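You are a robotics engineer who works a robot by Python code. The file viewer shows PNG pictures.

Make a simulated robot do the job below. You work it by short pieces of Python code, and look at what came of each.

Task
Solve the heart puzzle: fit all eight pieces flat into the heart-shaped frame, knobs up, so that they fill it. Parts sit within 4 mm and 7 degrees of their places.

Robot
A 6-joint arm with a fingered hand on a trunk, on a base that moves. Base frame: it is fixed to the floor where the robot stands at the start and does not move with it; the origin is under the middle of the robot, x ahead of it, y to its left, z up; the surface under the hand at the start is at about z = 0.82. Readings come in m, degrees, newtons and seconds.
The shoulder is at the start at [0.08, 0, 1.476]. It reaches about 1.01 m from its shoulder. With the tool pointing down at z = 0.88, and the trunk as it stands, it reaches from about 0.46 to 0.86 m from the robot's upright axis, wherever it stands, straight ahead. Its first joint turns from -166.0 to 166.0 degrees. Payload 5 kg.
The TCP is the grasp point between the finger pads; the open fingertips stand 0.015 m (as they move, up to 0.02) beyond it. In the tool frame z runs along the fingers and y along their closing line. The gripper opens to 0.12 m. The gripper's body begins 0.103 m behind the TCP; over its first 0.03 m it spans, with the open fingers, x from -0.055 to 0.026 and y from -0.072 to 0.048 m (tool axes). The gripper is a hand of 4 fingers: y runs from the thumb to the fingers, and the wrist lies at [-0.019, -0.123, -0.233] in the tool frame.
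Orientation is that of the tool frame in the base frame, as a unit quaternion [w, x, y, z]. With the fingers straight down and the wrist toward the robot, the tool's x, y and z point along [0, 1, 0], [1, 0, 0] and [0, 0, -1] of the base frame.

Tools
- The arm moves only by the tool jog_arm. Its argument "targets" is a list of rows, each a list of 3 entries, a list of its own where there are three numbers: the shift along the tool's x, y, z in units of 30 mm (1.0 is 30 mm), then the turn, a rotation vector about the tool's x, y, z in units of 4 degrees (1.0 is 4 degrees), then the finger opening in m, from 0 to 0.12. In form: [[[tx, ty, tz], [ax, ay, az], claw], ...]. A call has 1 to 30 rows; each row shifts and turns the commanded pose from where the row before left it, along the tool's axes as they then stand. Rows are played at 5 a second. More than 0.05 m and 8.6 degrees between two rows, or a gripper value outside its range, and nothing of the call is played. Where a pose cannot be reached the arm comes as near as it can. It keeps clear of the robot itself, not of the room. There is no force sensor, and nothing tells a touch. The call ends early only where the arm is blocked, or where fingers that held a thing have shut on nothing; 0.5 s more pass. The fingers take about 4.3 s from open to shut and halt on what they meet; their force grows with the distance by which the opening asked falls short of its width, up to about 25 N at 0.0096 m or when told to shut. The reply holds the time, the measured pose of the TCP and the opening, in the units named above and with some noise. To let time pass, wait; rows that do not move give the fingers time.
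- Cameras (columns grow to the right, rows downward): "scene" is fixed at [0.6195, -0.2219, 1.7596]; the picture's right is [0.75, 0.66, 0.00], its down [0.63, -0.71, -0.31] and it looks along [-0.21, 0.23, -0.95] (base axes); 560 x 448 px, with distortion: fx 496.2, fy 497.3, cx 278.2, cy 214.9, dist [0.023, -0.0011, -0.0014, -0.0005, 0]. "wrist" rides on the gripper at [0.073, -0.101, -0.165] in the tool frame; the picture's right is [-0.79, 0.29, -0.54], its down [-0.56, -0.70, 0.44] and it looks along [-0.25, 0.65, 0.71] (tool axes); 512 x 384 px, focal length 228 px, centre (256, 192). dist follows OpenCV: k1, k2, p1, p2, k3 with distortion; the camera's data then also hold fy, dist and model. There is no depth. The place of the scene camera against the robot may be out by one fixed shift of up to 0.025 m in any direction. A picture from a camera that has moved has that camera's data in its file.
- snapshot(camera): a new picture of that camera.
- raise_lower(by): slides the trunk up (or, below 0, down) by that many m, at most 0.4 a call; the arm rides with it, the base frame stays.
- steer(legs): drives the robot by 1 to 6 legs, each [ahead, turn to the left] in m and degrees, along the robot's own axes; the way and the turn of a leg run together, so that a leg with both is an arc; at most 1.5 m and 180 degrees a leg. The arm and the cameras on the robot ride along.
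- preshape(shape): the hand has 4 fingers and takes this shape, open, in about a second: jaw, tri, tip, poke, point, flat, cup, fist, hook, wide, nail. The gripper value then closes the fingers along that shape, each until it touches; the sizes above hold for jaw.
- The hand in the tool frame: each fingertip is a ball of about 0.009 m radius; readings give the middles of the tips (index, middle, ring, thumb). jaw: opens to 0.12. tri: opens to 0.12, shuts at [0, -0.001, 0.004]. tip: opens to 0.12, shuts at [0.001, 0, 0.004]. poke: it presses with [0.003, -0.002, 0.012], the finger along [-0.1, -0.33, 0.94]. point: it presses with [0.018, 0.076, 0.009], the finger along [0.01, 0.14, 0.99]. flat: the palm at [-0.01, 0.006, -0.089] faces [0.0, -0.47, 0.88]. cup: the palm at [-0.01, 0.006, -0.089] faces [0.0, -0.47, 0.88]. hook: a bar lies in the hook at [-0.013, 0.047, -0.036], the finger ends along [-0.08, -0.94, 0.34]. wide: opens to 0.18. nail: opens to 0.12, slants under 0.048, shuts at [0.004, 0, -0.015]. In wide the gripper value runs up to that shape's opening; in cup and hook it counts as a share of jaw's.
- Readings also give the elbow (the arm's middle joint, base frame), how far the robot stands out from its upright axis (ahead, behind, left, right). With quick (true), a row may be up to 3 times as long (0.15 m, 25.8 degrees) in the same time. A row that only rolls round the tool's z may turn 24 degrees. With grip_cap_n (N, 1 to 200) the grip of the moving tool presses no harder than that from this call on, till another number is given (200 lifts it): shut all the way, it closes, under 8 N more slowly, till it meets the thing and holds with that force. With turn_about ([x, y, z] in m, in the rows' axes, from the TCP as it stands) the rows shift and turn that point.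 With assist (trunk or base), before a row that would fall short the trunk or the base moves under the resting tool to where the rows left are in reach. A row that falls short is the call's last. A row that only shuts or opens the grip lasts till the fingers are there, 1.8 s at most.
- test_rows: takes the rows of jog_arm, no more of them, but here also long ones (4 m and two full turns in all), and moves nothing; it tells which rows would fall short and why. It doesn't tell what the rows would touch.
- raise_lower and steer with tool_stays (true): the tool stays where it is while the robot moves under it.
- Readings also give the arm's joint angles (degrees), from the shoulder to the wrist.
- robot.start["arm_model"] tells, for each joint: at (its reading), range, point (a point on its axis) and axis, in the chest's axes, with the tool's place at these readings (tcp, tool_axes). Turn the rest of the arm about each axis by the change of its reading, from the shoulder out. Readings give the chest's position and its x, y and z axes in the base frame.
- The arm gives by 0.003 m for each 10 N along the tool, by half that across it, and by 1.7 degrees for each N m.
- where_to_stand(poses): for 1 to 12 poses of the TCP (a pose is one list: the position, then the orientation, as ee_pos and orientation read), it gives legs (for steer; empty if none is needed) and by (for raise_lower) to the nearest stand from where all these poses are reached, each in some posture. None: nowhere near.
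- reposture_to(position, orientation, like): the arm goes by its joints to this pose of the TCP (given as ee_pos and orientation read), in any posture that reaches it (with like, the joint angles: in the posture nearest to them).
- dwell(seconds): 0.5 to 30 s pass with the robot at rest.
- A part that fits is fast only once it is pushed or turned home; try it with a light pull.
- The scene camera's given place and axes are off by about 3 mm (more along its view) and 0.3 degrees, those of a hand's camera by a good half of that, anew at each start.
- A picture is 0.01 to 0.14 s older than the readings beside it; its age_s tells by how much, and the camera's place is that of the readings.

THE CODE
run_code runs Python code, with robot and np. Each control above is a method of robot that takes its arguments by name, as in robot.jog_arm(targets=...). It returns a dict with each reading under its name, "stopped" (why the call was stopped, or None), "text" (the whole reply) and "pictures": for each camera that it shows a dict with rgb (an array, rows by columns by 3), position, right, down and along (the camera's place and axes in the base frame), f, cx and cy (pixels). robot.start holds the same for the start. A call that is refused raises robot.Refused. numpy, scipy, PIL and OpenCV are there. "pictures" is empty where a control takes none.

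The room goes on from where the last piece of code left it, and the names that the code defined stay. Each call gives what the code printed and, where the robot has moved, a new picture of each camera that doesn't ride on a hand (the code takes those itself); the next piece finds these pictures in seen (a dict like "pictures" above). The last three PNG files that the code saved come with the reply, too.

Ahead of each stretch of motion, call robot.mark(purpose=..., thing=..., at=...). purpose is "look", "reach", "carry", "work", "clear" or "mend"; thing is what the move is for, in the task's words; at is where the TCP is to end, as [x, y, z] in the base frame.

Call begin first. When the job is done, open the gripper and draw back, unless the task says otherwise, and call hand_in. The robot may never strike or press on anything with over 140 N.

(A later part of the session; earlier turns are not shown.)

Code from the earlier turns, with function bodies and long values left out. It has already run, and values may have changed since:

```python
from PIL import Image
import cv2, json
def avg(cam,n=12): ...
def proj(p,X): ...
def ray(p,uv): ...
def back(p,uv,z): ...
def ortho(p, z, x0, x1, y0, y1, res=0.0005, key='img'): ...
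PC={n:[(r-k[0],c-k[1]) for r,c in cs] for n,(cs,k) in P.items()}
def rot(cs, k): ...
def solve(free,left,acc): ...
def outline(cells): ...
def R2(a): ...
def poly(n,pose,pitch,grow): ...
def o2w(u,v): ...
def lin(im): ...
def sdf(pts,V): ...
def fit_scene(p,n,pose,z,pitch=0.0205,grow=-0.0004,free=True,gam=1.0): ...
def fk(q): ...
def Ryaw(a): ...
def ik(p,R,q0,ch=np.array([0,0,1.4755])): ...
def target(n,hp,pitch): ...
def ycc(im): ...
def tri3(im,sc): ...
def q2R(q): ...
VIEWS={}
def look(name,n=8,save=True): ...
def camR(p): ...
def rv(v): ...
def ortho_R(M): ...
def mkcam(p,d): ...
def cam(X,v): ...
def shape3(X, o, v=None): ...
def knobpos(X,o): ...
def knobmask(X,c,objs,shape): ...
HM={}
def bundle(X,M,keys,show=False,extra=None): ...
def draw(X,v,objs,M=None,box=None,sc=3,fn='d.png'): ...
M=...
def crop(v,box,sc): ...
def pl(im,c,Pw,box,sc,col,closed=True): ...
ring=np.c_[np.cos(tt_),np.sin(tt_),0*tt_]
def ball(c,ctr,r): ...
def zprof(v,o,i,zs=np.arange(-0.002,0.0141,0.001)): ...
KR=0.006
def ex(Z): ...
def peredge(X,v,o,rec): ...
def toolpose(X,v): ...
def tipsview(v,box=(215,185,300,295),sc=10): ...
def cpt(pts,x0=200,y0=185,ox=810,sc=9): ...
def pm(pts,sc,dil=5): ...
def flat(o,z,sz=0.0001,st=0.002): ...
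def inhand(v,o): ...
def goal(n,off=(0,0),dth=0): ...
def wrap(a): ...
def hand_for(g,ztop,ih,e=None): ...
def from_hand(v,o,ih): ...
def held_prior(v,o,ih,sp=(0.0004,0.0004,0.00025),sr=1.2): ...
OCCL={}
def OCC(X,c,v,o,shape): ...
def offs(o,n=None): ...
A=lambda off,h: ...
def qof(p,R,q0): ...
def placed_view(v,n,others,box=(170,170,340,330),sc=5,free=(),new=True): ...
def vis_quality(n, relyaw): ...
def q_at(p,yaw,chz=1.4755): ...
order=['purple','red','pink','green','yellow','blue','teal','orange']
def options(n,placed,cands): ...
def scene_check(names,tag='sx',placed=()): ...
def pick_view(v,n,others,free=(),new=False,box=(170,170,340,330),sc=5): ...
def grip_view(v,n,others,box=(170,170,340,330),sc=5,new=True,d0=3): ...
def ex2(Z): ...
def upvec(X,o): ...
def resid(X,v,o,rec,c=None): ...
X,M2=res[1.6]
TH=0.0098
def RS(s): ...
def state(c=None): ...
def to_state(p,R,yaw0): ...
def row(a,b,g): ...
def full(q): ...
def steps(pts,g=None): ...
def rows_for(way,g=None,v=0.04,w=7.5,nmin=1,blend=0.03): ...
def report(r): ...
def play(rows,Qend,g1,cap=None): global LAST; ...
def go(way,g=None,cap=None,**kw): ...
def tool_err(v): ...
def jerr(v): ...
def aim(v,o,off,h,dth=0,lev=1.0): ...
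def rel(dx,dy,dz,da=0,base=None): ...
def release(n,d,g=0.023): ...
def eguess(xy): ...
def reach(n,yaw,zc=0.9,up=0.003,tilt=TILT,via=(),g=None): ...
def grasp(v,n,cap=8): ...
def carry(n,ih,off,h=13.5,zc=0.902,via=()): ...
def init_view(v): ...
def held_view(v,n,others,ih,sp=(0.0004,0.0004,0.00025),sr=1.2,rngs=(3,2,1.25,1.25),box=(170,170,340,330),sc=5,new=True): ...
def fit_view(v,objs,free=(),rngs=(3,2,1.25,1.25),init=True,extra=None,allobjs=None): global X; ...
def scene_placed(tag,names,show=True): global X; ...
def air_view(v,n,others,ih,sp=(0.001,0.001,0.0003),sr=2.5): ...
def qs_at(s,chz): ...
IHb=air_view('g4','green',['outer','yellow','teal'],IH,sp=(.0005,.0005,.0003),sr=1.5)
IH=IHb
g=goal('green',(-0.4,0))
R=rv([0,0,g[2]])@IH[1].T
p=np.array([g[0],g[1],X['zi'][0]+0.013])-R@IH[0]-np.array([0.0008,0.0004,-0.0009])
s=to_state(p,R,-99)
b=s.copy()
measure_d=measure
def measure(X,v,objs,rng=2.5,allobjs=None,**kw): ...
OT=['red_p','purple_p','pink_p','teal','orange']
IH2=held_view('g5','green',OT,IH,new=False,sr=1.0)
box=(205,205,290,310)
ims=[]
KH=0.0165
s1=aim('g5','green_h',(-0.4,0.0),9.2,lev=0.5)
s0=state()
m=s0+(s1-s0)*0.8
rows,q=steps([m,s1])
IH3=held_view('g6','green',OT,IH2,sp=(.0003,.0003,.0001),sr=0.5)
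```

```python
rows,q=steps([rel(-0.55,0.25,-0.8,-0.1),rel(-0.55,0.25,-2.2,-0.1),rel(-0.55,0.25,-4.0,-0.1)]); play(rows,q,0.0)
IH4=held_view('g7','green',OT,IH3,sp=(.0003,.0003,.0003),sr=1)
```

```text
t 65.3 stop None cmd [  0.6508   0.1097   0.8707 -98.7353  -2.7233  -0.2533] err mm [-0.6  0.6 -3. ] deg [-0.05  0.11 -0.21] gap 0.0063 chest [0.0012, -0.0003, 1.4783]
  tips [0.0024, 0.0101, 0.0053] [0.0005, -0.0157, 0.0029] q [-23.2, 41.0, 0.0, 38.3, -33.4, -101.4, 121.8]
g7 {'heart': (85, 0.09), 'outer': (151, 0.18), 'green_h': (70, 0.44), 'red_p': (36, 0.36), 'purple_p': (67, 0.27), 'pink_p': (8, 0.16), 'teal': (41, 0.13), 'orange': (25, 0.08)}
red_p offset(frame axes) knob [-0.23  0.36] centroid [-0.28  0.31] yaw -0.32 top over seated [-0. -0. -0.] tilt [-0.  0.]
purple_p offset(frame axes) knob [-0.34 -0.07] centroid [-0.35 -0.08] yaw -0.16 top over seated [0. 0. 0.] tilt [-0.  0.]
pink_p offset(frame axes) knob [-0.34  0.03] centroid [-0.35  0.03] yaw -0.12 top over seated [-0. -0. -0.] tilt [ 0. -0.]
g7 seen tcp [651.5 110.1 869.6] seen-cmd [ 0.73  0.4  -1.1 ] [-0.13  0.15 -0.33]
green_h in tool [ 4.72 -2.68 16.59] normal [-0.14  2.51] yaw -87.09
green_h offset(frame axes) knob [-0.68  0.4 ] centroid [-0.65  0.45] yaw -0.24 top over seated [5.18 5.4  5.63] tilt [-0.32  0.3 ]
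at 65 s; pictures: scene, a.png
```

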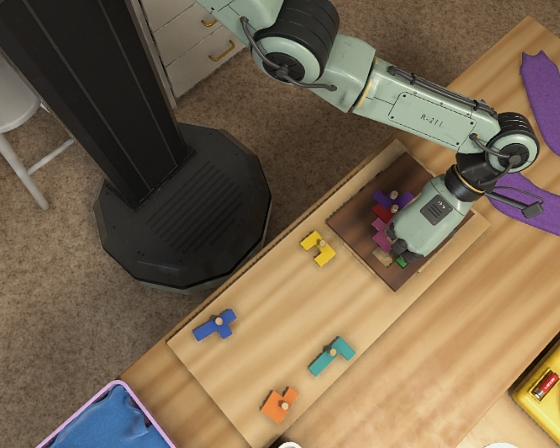

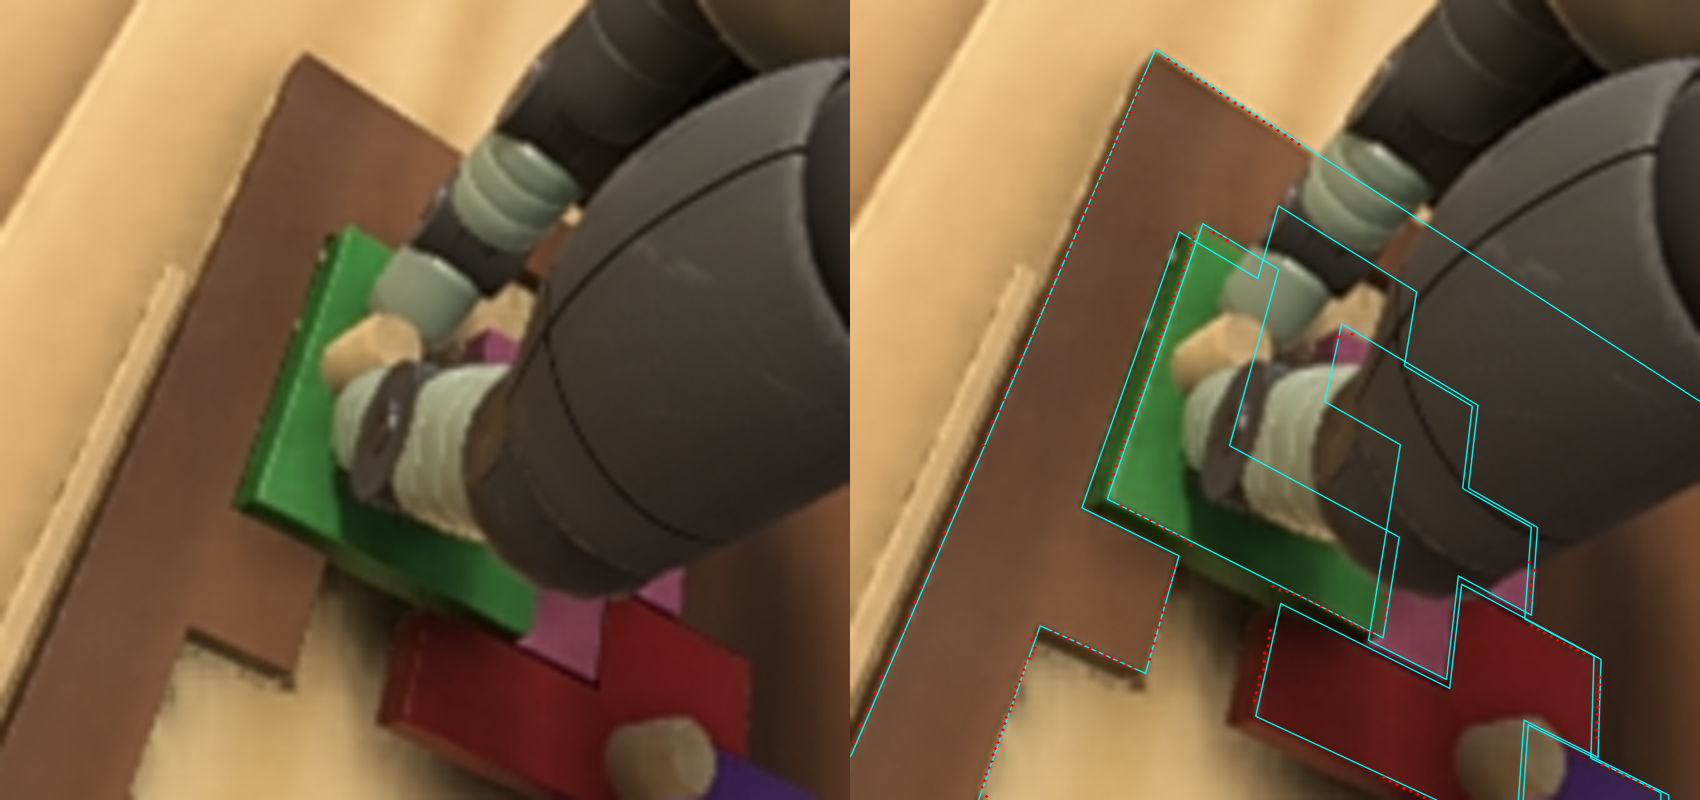

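```python
rows,q=steps([rel(0.3,-0.1,-1.9,0.05),rel(0.65,-0.15,-3.8,0.1),rel(0.95,-0.15,-5.0,0.1)]); play(rows,q,0.0)
IH5=held_view('g8','green',OT,IH4,sp=(.0003,.0003,.0003),sr=1)
```

```text
t 66.2 stop None cmd [  0.6517   0.1094   0.8657 -98.6353  -2.7233  -0.2533] err mm [-1.2  0.5 -3.1] deg [-0.05  0.11 -0.31] gap 0.0063 chest [0.0009, -0.0004, 1.4783]
  tips [0.0024, 0.0101, 0.0053] [0.0005, -0.0157, 0.0029] q [-23.1, 41.7, 0.0, 36.1, -33.3, -100.1, 122.6]
g8 {'heart': (86, 0.09), 'outer': (148, 0.19), 'green_h': (59, 0.35), 'red_p': (43, 0.27), 'purple_p': (66, 0.31), 'pink_p': (7, 0.12), 'teal': (41, 0.12), 'orange': (25, 0.06)}
red_p offset(frame axes) knob [-0.24  0.41] centroid [-0.29  0.36] yaw -0.34 top over seated [-0. -0.  0.] tilt [-0.  0.]
purple_p offset(frame axes) knob [-0.36 -0.06] centroid [-0.38 -0.07] yaw -0.18 top over seated [0. 0. 0.] tilt [-0.  0.]
pink_p offset(frame axes) knob [-0.33  0.03] centroid [-0.34  0.03] yaw -0.12 top over seated [-0. -0. -0.] tilt [-0. -0.]
g8 seen tcp [652.2 109.3 864.6] seen-cmd [ 0.44 -0.09 -1.16] [-0.12  0.12 -0.42]
green_h in tool [ 4.73 -2.69 16.61] normal [-0.18  2.37] yaw -87.13
green_h offset(frame axes) knob [ 0.07 -0.27] centroid [ 0.11 -0.21] yaw -0.26 top over seated [0.05 0.33 0.6 ] tilt [-0.45  0.24]
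at 66 s; pictures: scene, a.png
```

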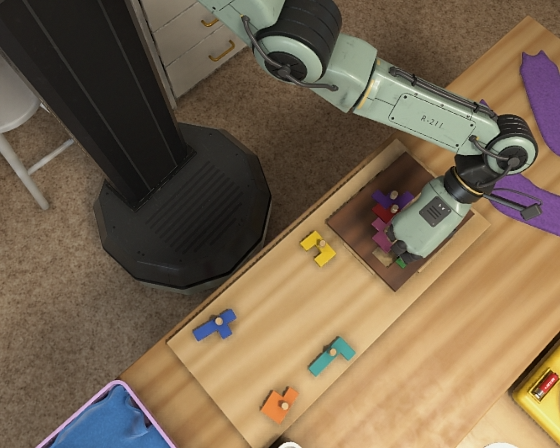

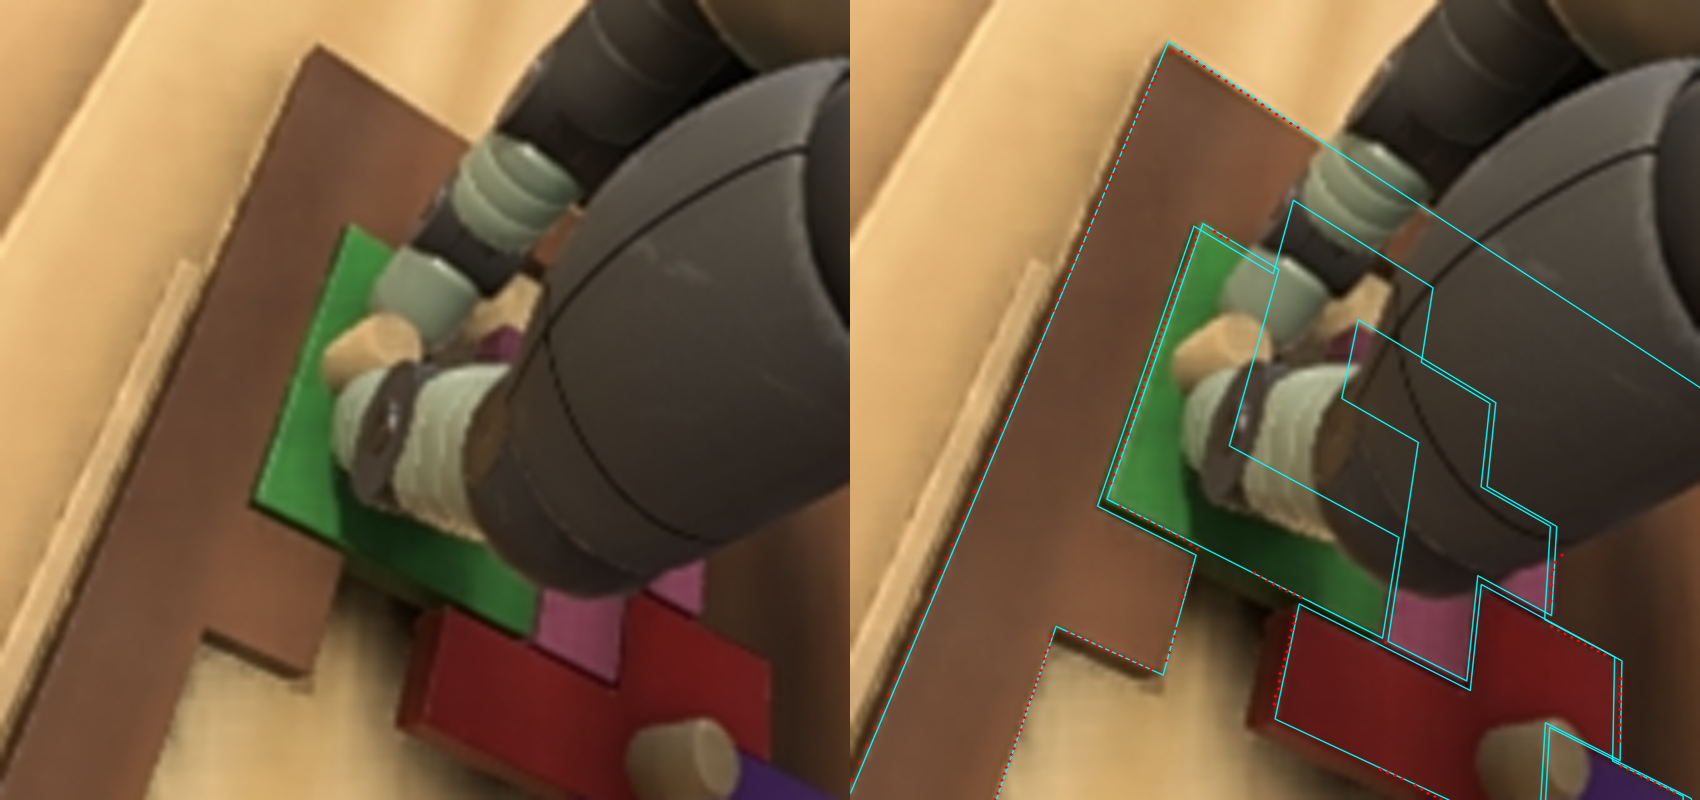

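```python
release('green',(0.25,0.25,-0.3,0.2),g=0.026)
placed_view('g9','green',OT)
scene_check(order[4:])
```

```text
t 68.2 stop None cmd [  0.652    0.1097   0.8654 -98.4353  -2.7233  -0.2533] err mm [-1.1  1.5 -2.8] deg [ 0.07  0.11 -0.06] gap 0.0276 chest [0.001, 0.0006, 1.4773]
  tips [0.0025, 0.0182, 0.0042] [-0.0007, -0.0269, 0.0037] q [-23.2, 41.5, 0.0, 36.6, -33.3, -99.9, 122.1]
g9 {'heart': (81, 0.09), 'outer': (146, 0.17), 'green_p': (42, 0.07), 'red_p': (46, 0.2), 'purple_p': (58, 0.27), 'teal': (40, 0.09), 'orange': (26, 0.04)}
g9 seen tcp [652.7 111.3 864.4] seen-cmd [ 0.64  1.6  -1.08] [-0.01  0.05 -0.06]
green_p offset(frame axes) knob [ 0.6  -0.24] centroid [ 0.6  -0.24] yaw -0.02 top over seated [0.03 0.03 0.03] tilt [-0.  0.]
cells still in place (of 4): {'yellow': 4, 'blue': 4, 'teal': 4, 'orange': 4}
at 68 s; pictures: scene, a.png
```

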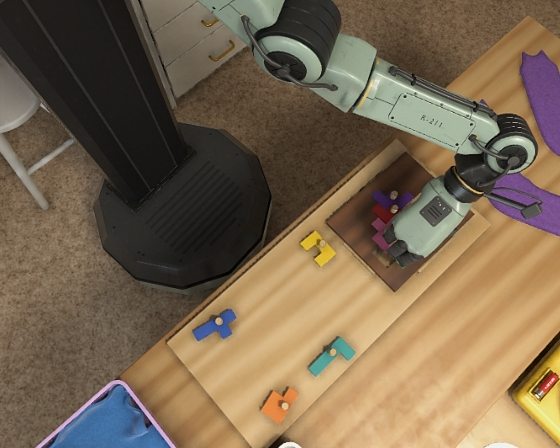

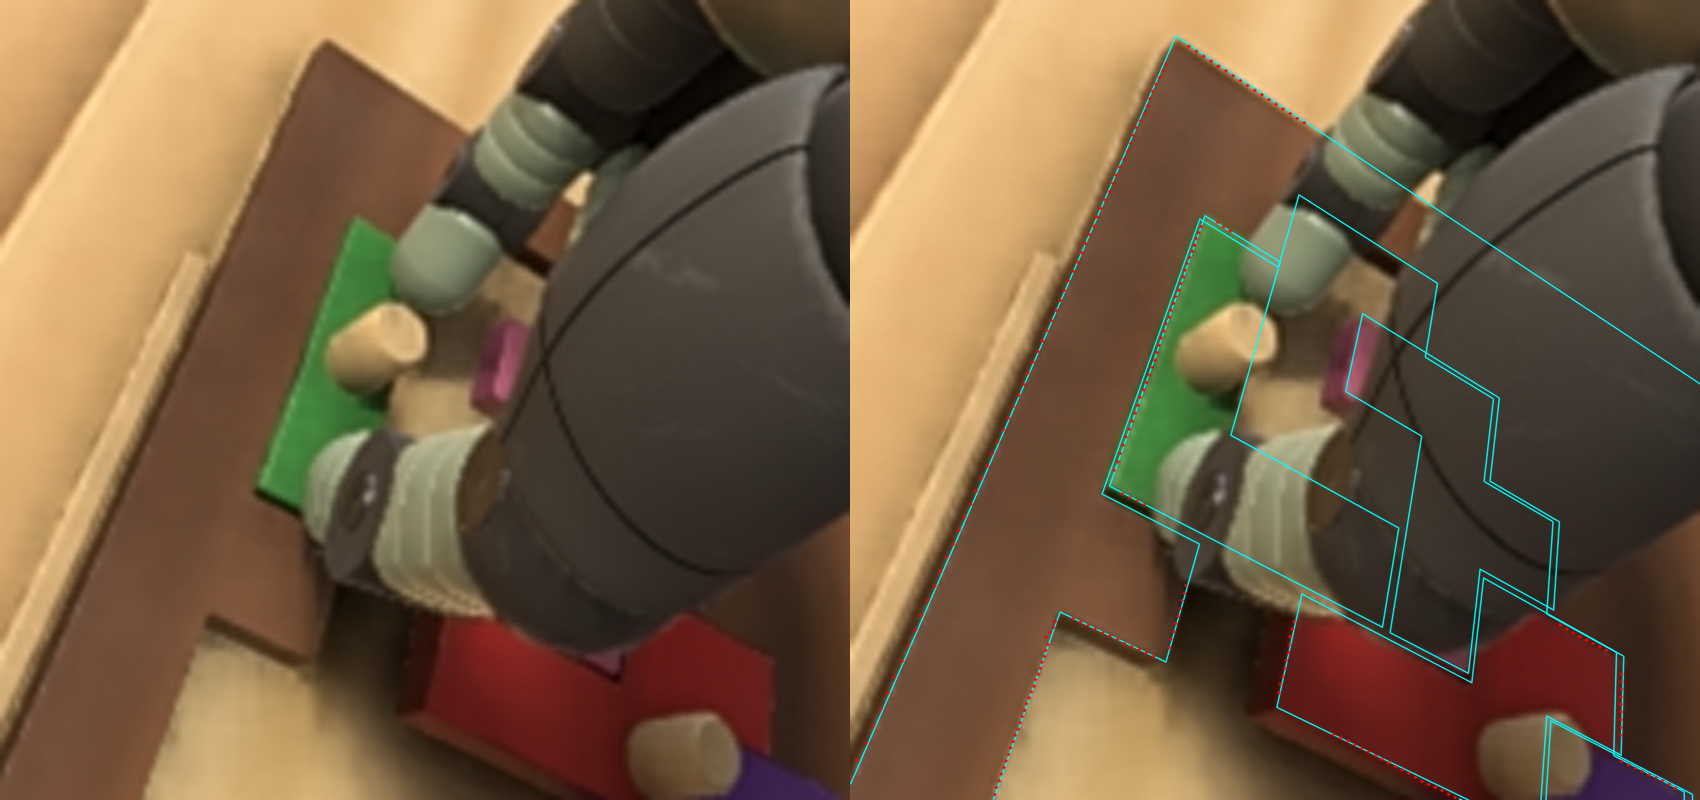

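```python
X['green_p'][:3]=goal('green',(0.3,-0.2),-0.1)
GP=np.array([0.0013,-0.001,0.0042])
def eguess(xy): return np.array([-0.0011+0.003*xy[1],0.0,-0.001])
reach('yellow',14,g=0.03)
look('y1')
OT=['heart','outer','purple_p','red_p','pink_p','blue']
pick_view('y1','yellow',OT)
```

```text
t 72.5 stop None cmd [ 0.5247  0.0155  0.8627 14.     -2.3     0.    ] err mm [-2.2  0.4 -2.8] deg [-0.04  0.09 -0.19] gap 0.0281 chest [-0.0004, 0.0003, 1.4779]
  tips [0.0008, 0.0235, 0.0055] [0.0002, -0.0257, 0.004] q [6.0, -8.3, 0.0, 107.9, 14.0, -62.7, -22.1]
y1 {'yellow': (31, 0.15), 'heart': (124, 0.06), 'outer': (300, 0.05), 'purple_p': (66, 0.14), 'red_p': (40, 0.14), 'pink_p': (46, 0.11)}
yellow changed by [ 0.25 -0.1   0.2 ]
y1 seen tcp [523.3  16.9 861.3] seen-cmd [-1.36  1.33 -1.32] [-0.04 -0.03 -0.09]
knob base in tool [-0.21 -1.4  18.87]
y1 qcmd [  6.24  -8.01 108.04  14.2  -63.24 -22.42] seen-cmd [-0.26 -0.26  0.01 -0.23  0.35  0.3 ] read-cmd [-0.24 -0.29 -0.14 -0.2   0.54  0.32]
at 73 s; pictures: scene, w.png, a.png
```

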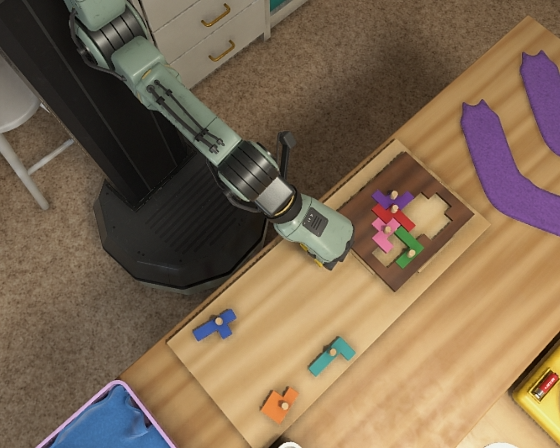

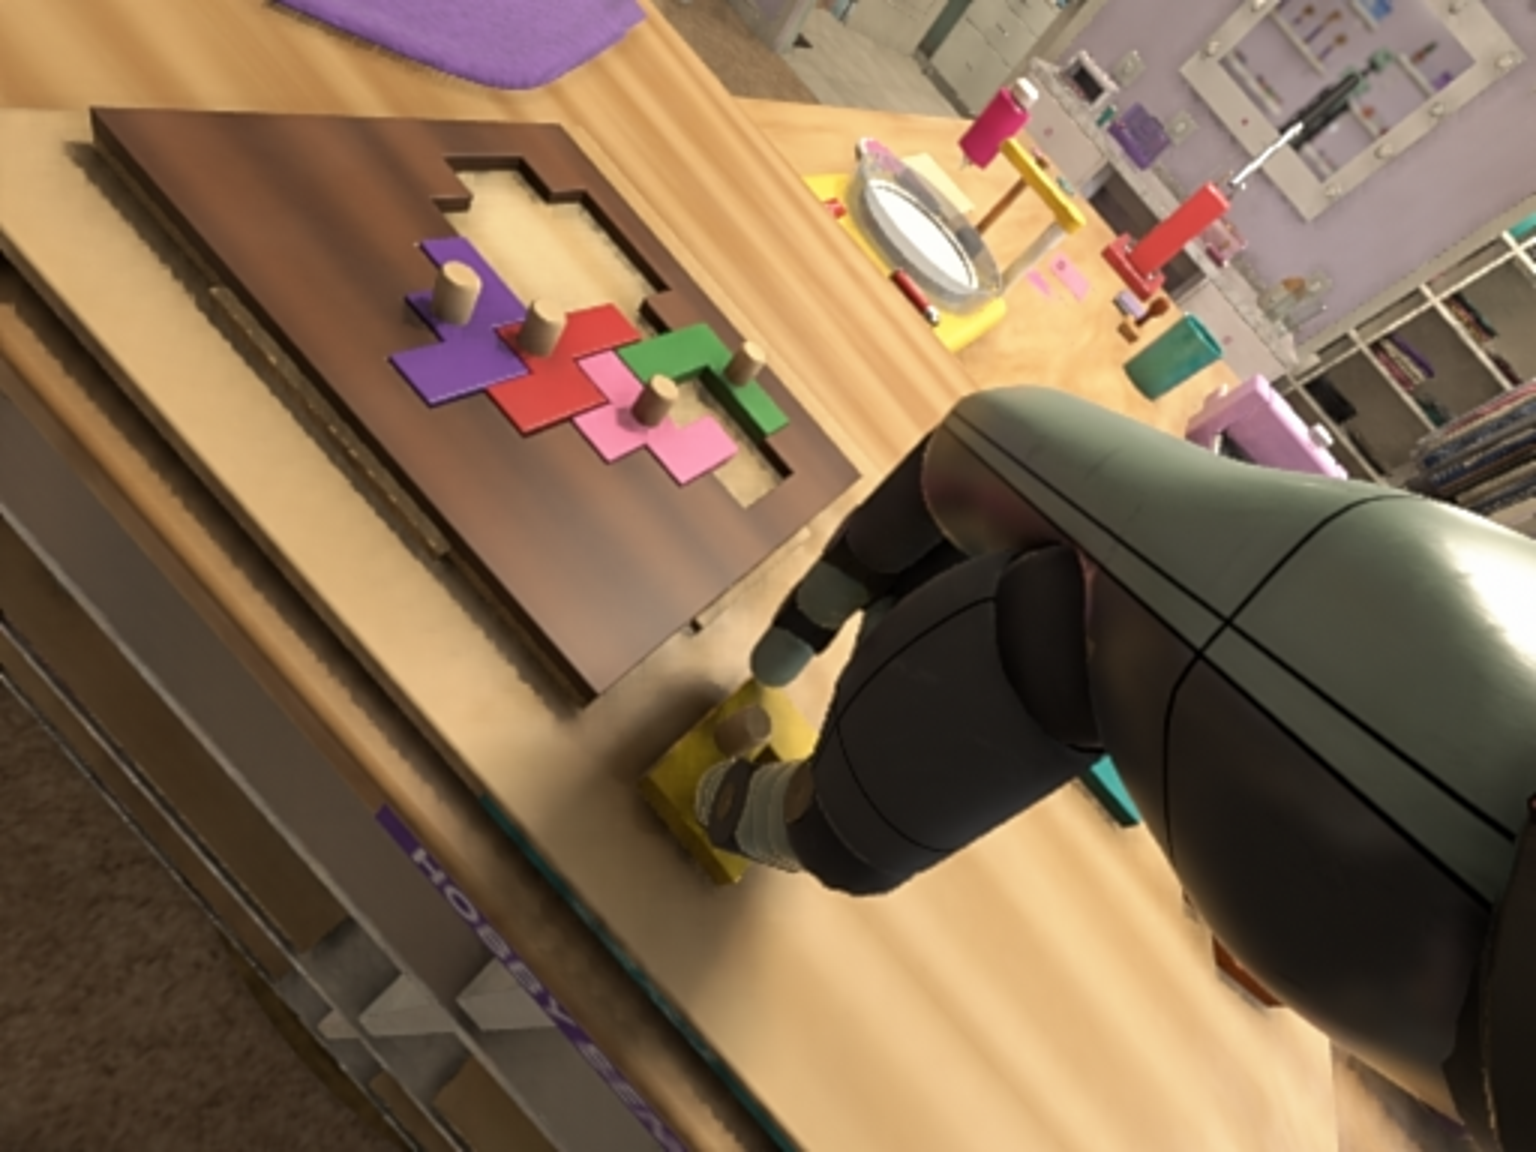

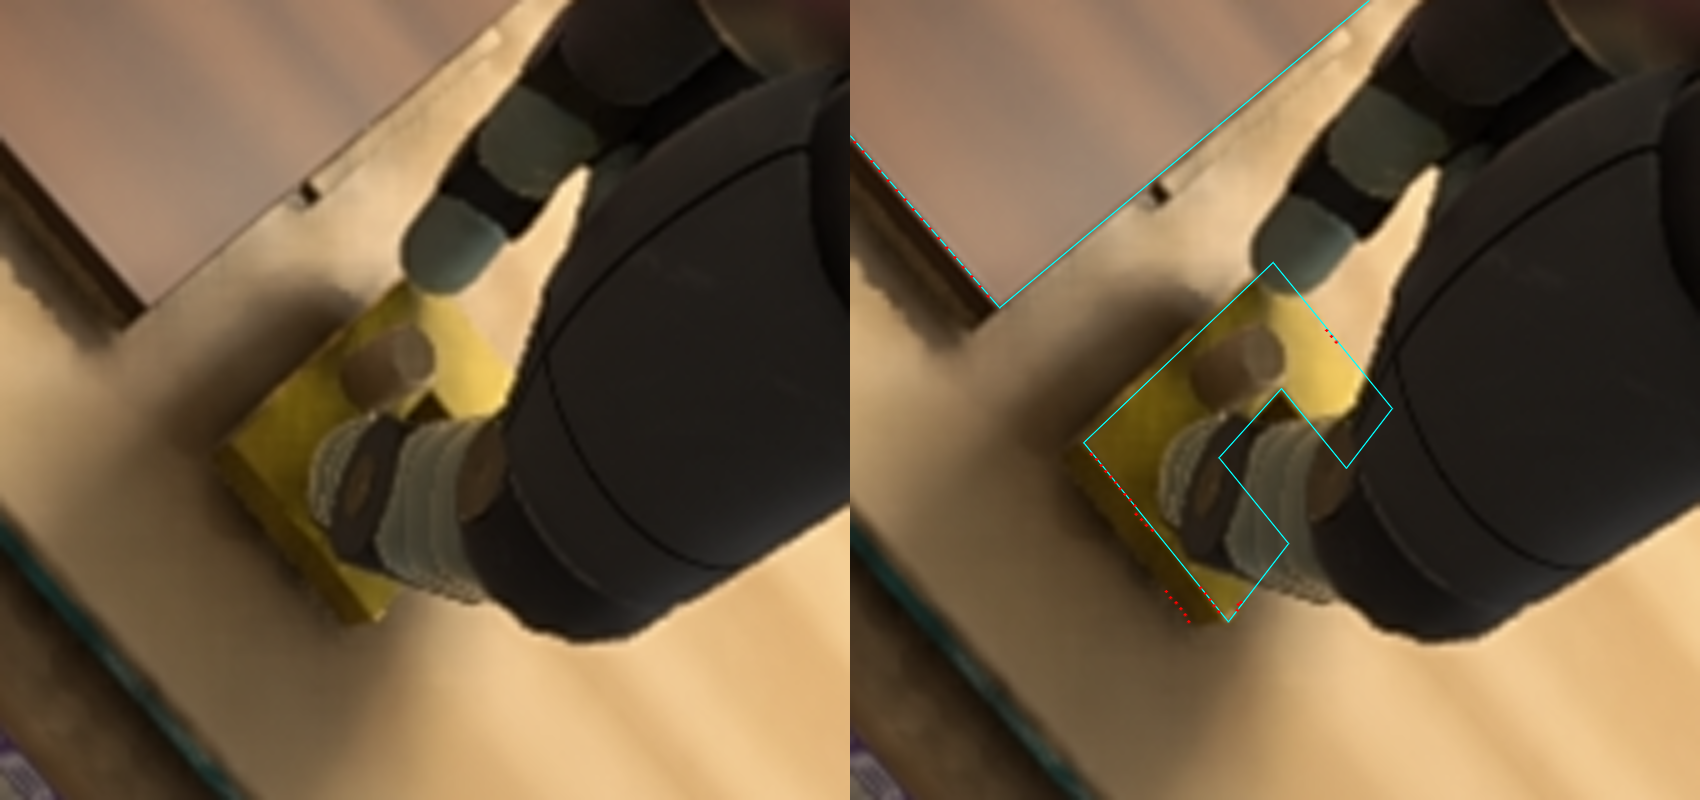

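```python
GP=np.array([0.0012,-0.0004,0.0042])
grasp('y1','yellow')
IH=grip_view('y2','yellow',OT,d0=3); peredge(X,'y2','yellow_g',M['y2']['yellow_g'])
scene_placed('s4',['purple_p','red_p','pink_p','green_p'])
```

```text
corr [-0.05 -1.48 -2.7 ]
t 74.4 stop None cmd [ 0.5246  0.0141  0.86   14.     -2.3     0.    ] err mm [-2.   1.  -1.8] deg [-0.04  0.09 -0.19] gap 0.0059 chest [-0.0007, 0.0003, 1.4779]
  tips [0.0014, 0.011, 0.0051] [0.0002, -0.0149, 0.0031] q [6.3, -8.3, 0.0, 107.6, 14.1, -62.5, -22.3]
y2 {'yellow_g': (49, 0.06), 'heart': (125, 0.06), 'outer': (300, 0.05), 'purple_p': (65, 0.15), 'red_p': (41, 0.14), 'pink_p': (53, 0.14)}
moved on closing [-0.98  0.49  1.72]
y2 seen tcp [523.5  15.4 859.4] seen-cmd [-1.09  1.37 -0.59] [ 0.03 -0.07 -0.12]
y2 qcmd [  6.5   -8.01 107.59  14.43 -62.87 -22.82] seen-cmd [-0.24 -0.24  0.1  -0.18  0.3   0.34] read-cmd [-0.2  -0.29  0.01 -0.33  0.37  0.52]
yellow_g in tool [ 1.93 -2.04 16.88] normal [0.01 2.37] yaw -20.29
   yellow_g 0 9 side -3.5 grad 0 res -0.00 sd 0.02
   yellow_g 1 2 side -5.9 grad -20 res -0.10 sd 0.06
   yellow_g 5 3 side -6.1 grad 0 res -0.31 sd 0.03
   yellow_g 7 28 side 5.7 grad -29 res -0.02 sd 0.10
   yellow_g 107 7 side 5.3 grad 8 res -0.21 sd 0.21
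purple_p offset(frame axes) knob [-0.25 -0.1 ] centroid [-0.24 -0.1 ] yaw 0.1 top over seated [-0. -0. -0.] tilt [ 0. -0.]
red_p offset(frame axes) knob [-0.24  0.22] centroid [-0.26  0.19] yaw -0.19 top over seated [0. 0. 0.] tilt [0. 0.]
pink_p offset(frame axes) knob [-0.2  -0.37] centroid [-0.24 -0.37] yaw -0.58 top over seated [-0. -0. -0.] tilt [0. 0.]
green_p offset(frame axes) knob [-0.18 -0.45] centroid [-0.17 -0.43] yaw -0.08 top over seated [-0. -0. -0.] tilt [-0. -0.]
at 74 s; pictures: scene, a.png, s.png
```

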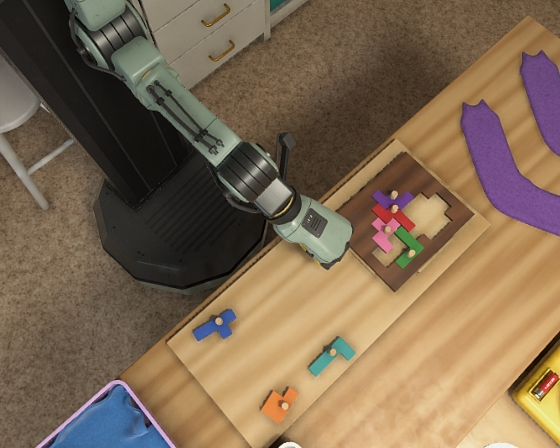

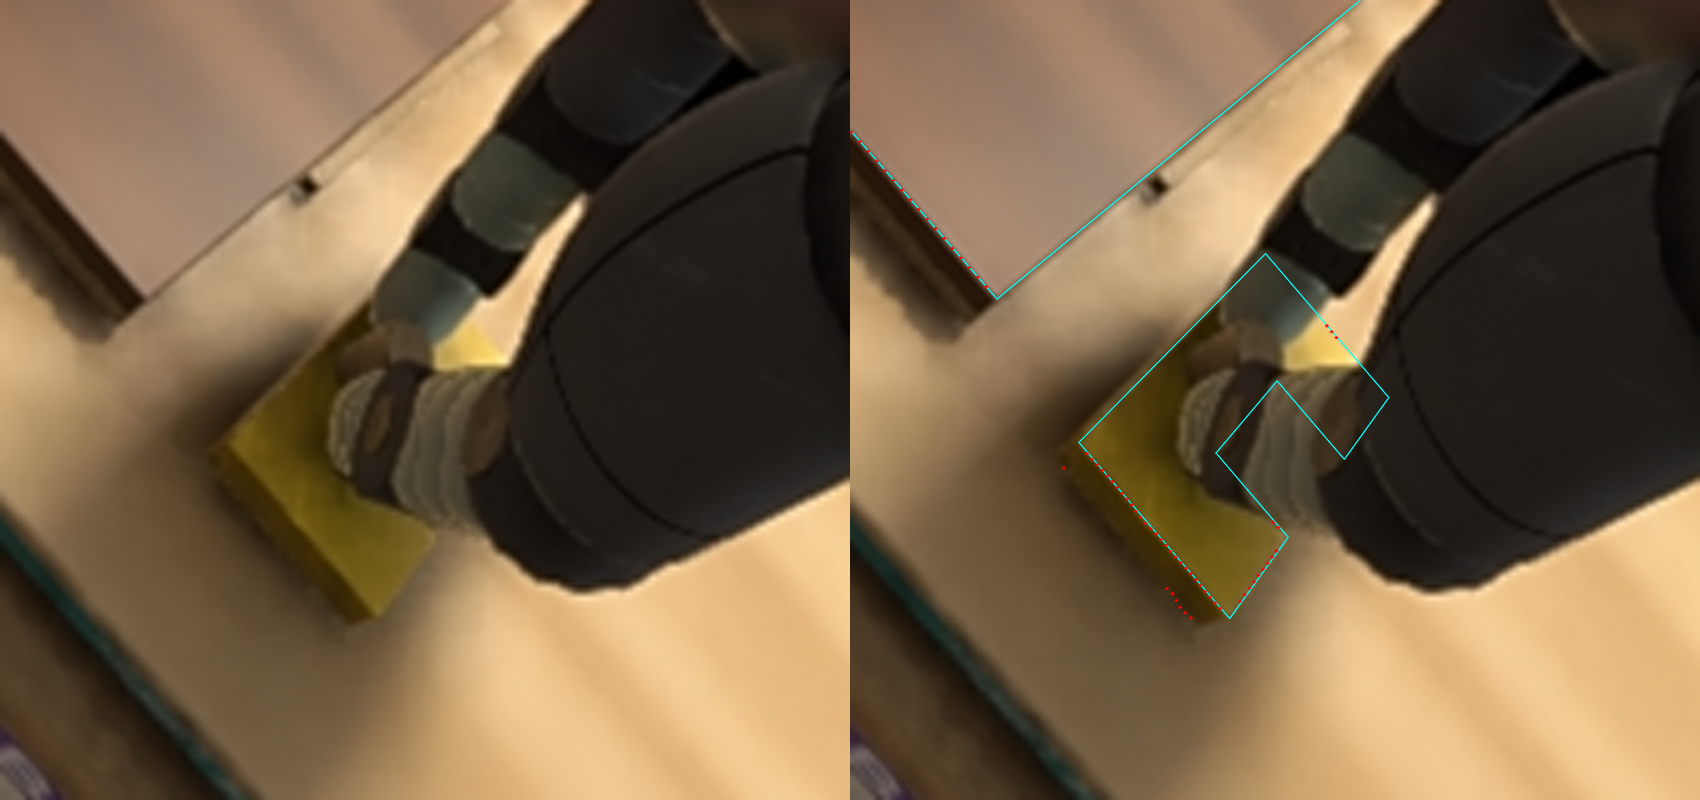

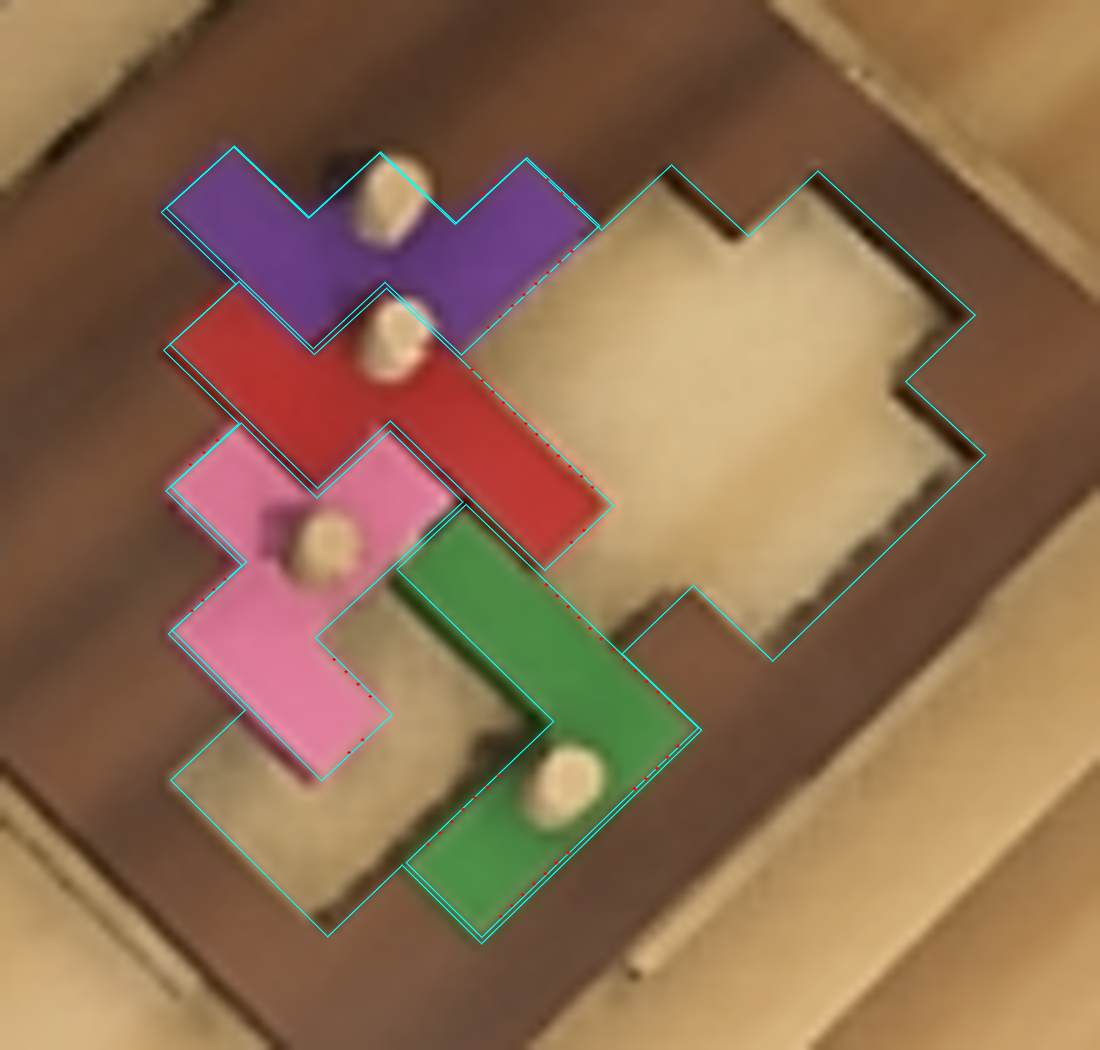

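```python
def frame_shift(tag,mask=None):
    HM[tag]=np.zeros((448,560),np.uint8) if mask is None else mask; OCCL[tag]=[]
    HM['s0']=HM[tag]; out=[]
    for t in ('s0',tag):
        m=measure(X,t,['outer'],rng=1.25); Z=bundle(X,{t:m},['heart']); out.append(Z['heart'])
    del HM['s0']; d=out[1]-out[0]; print(tag,'frame moved',np.round(d*[1000,1000,57.3],2)); return d
mk=np.zeros((448,560),np.uint8); mk[195:275,280:360]=1
frame_shift('s3',mk); d=frame_shift('s4',mk)
def sh(a,b,box):
    x0,y0,x1,y1=box; A=ycc(VIEWS[a]['img'])[y0:y1,x0:x1,0]; B=ycc(VIEWS[b]['img'])[y0:y1,x0:x1,0]
    w=np.eye(2,3,dtype=np.float32); cv2.findTransformECC(np.ascontiguousarray(A),np.ascontiguousarray(B),w,cv2.MOTION_TRANSLATION,(3,100,1e-7),None,3)
    c=cam(X,a); u=np.array([(x0+x1)/2,(y0+y1)/2]); return np.round((back(c,u+w[:,2],0.845)-back(c,u,0.845))[:2]*1000,2)
for t in ('s3','s4'): print(t,[sh('s0',t,b) for b in ((390,148,422,170),(455,200,478,226),(382,274,408,295),(300,330,360,380),(160,325,190,355))])
```

```text
s3 frame moved [-0.75  0.06 -0.  ]
s4 frame moved [-0.71 -0.36 -0.09]
s3 [array([-0.56, -0.12]), array([-0.81,  0.04]), array([0.06, 0.74]), array([-0.04, -0.  ]), array([0.02, 0.12])]
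s4 [array([-0.47, -0.26]), array([-0.57, -0.5 ]), array([-0.1 ,  0.11]), array([-0.01, -0.01]), array([ 0.  , -0.01])]
at 74 s; pictures: none, as the robot has not moved
```

```python
H0=X['heart'].copy()
def move_frame(new):
    old=X['heart'].copy(); da=new[2]-old[2]
    for q in [k for k in X if k.endswith('_p') and k[:-2] in PC]:
        x=X[q].copy(); x[:2]=new[:2]+R2(da)@(x[:2]-old[:2]); x[2]+=da; X[q]=x
    X['heart']=np.array(new)
move_frame(H0+[-0.0006,-0.00035,np.radians(-0.07)])
scene_placed('s4',['purple_p','red_p','pink_p','green_p'])
def eguess(xy): return np.array([0.0005,0.0002,-0.0011]) if xy[1]>0.05 else np.array([-0.0011+0.002*xy[1],0.0002,-0.0011])
carry('yellow',IH,(0,0.15),h=12.5)
look('y3')
OT=['green_p','red_p','purple_p','pink_p','teal','orange']
IH2=held_view('y3','yellow',OT,IH,new=False,sr=1.0,sp=(.0004,.0008,.00025)); peredge(X,'y3','yellow_h',M['y3']['yellow_h'])
```

```text
purple_p offset(frame axes) knob [0.12 0.13] centroid [0.12 0.13] yaw -0.02 top over seated [0. 0. 0.] tilt [ 0. -0.]
red_p offset(frame axes) knob [0.02 0.49] centroid [0.03 0.5 ] yaw 0.06 top over seated [0. 0. 0.] tilt [ 0. -0.]
pink_p offset(frame axes) knob [ 0.03 -0.13] centroid [ 0.02 -0.13] yaw -0.13 top over seated [-0. -0. -0.] tilt [0. 0.]
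green_p offset(frame axes) knob [ 0.35 -0.13] centroid [ 0.36 -0.11] yaw -0.11 top over seated [-0. -0. -0.] tilt [-0. -0.]
[  0.6323   0.0906   0.878  -75.7118  -2.3736   0.0121]
t 78.5 stop None cmd [  0.6323   0.0906   0.878  -75.7118  -2.3736   0.0121] err mm [-1.9 -0.2 -3.6] deg [ 0.04  0.19 -0.27] gap 0.007 chest [-0.0002, 0.0006, 1.4779]
  tips [0.0028, 0.0109, 0.0052] [0.0017, -0.0162, 0.0036] q [-23.2, 24.3, 0.0, 68.9, -39.2, -98.4, 95.1]
y3 {'heart': (29, 0.04), 'outer': (170, 0.21), 'yellow_h': (65, 0.34), 'green_p': (66, 0.17), 'red_p': (74, 0.09), 'purple_p': (22, 0.05), 'pink_p': (21, 0.13), 'teal': (38, 0.06), 'orange': (11, 0.1)}
green_p offset(frame axes) knob [ 0.32 -0.26] centroid [ 0.33 -0.25] yaw -0.04 top over seated [0. 0. 0.] tilt [-0.  0.]
red_p offset(frame axes) knob [-0.27  0.4 ] centroid [-0.33  0.35] yaw -0.39 top over seated [0. 0. 0.] tilt [-0.  0.]
purple_p offset(frame axes) knob [-0.36 -0.06] centroid [-0.37 -0.08] yaw -0.17 top over seated [0. 0. 0.] tilt [-0.  0.]
pink_p offset(frame axes) knob [-0.35 -0.04] centroid [-0.36 -0.04] yaw -0.02 top over seated [0. 0. 0.] tilt [-0.  0.]
y3 seen tcp [631.9  91.3 876.1] seen-cmd [-0.36  0.66 -1.91] [-0.11  0.11 -0.14]
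yellow_h in tool [ 2.47 -2.04 16.94] normal [-0.71  1.79] yaw -21.08
yellow_h offset(frame axes) knob [-0.28  0.58] centroid [-0.28  0.71] yaw -0.93 top over seated [11.   11.62 11.96] tilt [-0.5  -0.74]
   yellow_h 0 5 side -3.5 grad 15 res 0.15 sd 0.13
   yellow_h 1 2 side -5.9 grad 31 res -0.15 sd 0.08
   yellow_h 5 3 side -6.1 grad 0 res -0.73 sd 0.10
   yellow_h 6 1 side 1.3 grad -71 res -1.72 sd 0.00
   yellow_h 7 28 side 5.6 grad -44 res -0.05 sd 0.16
   yellow_h 107 26 side 5.3 grad 28 res -1.41 sd 0.15
at 78 s; pictures: scene, s.png, w.png, a.png
```

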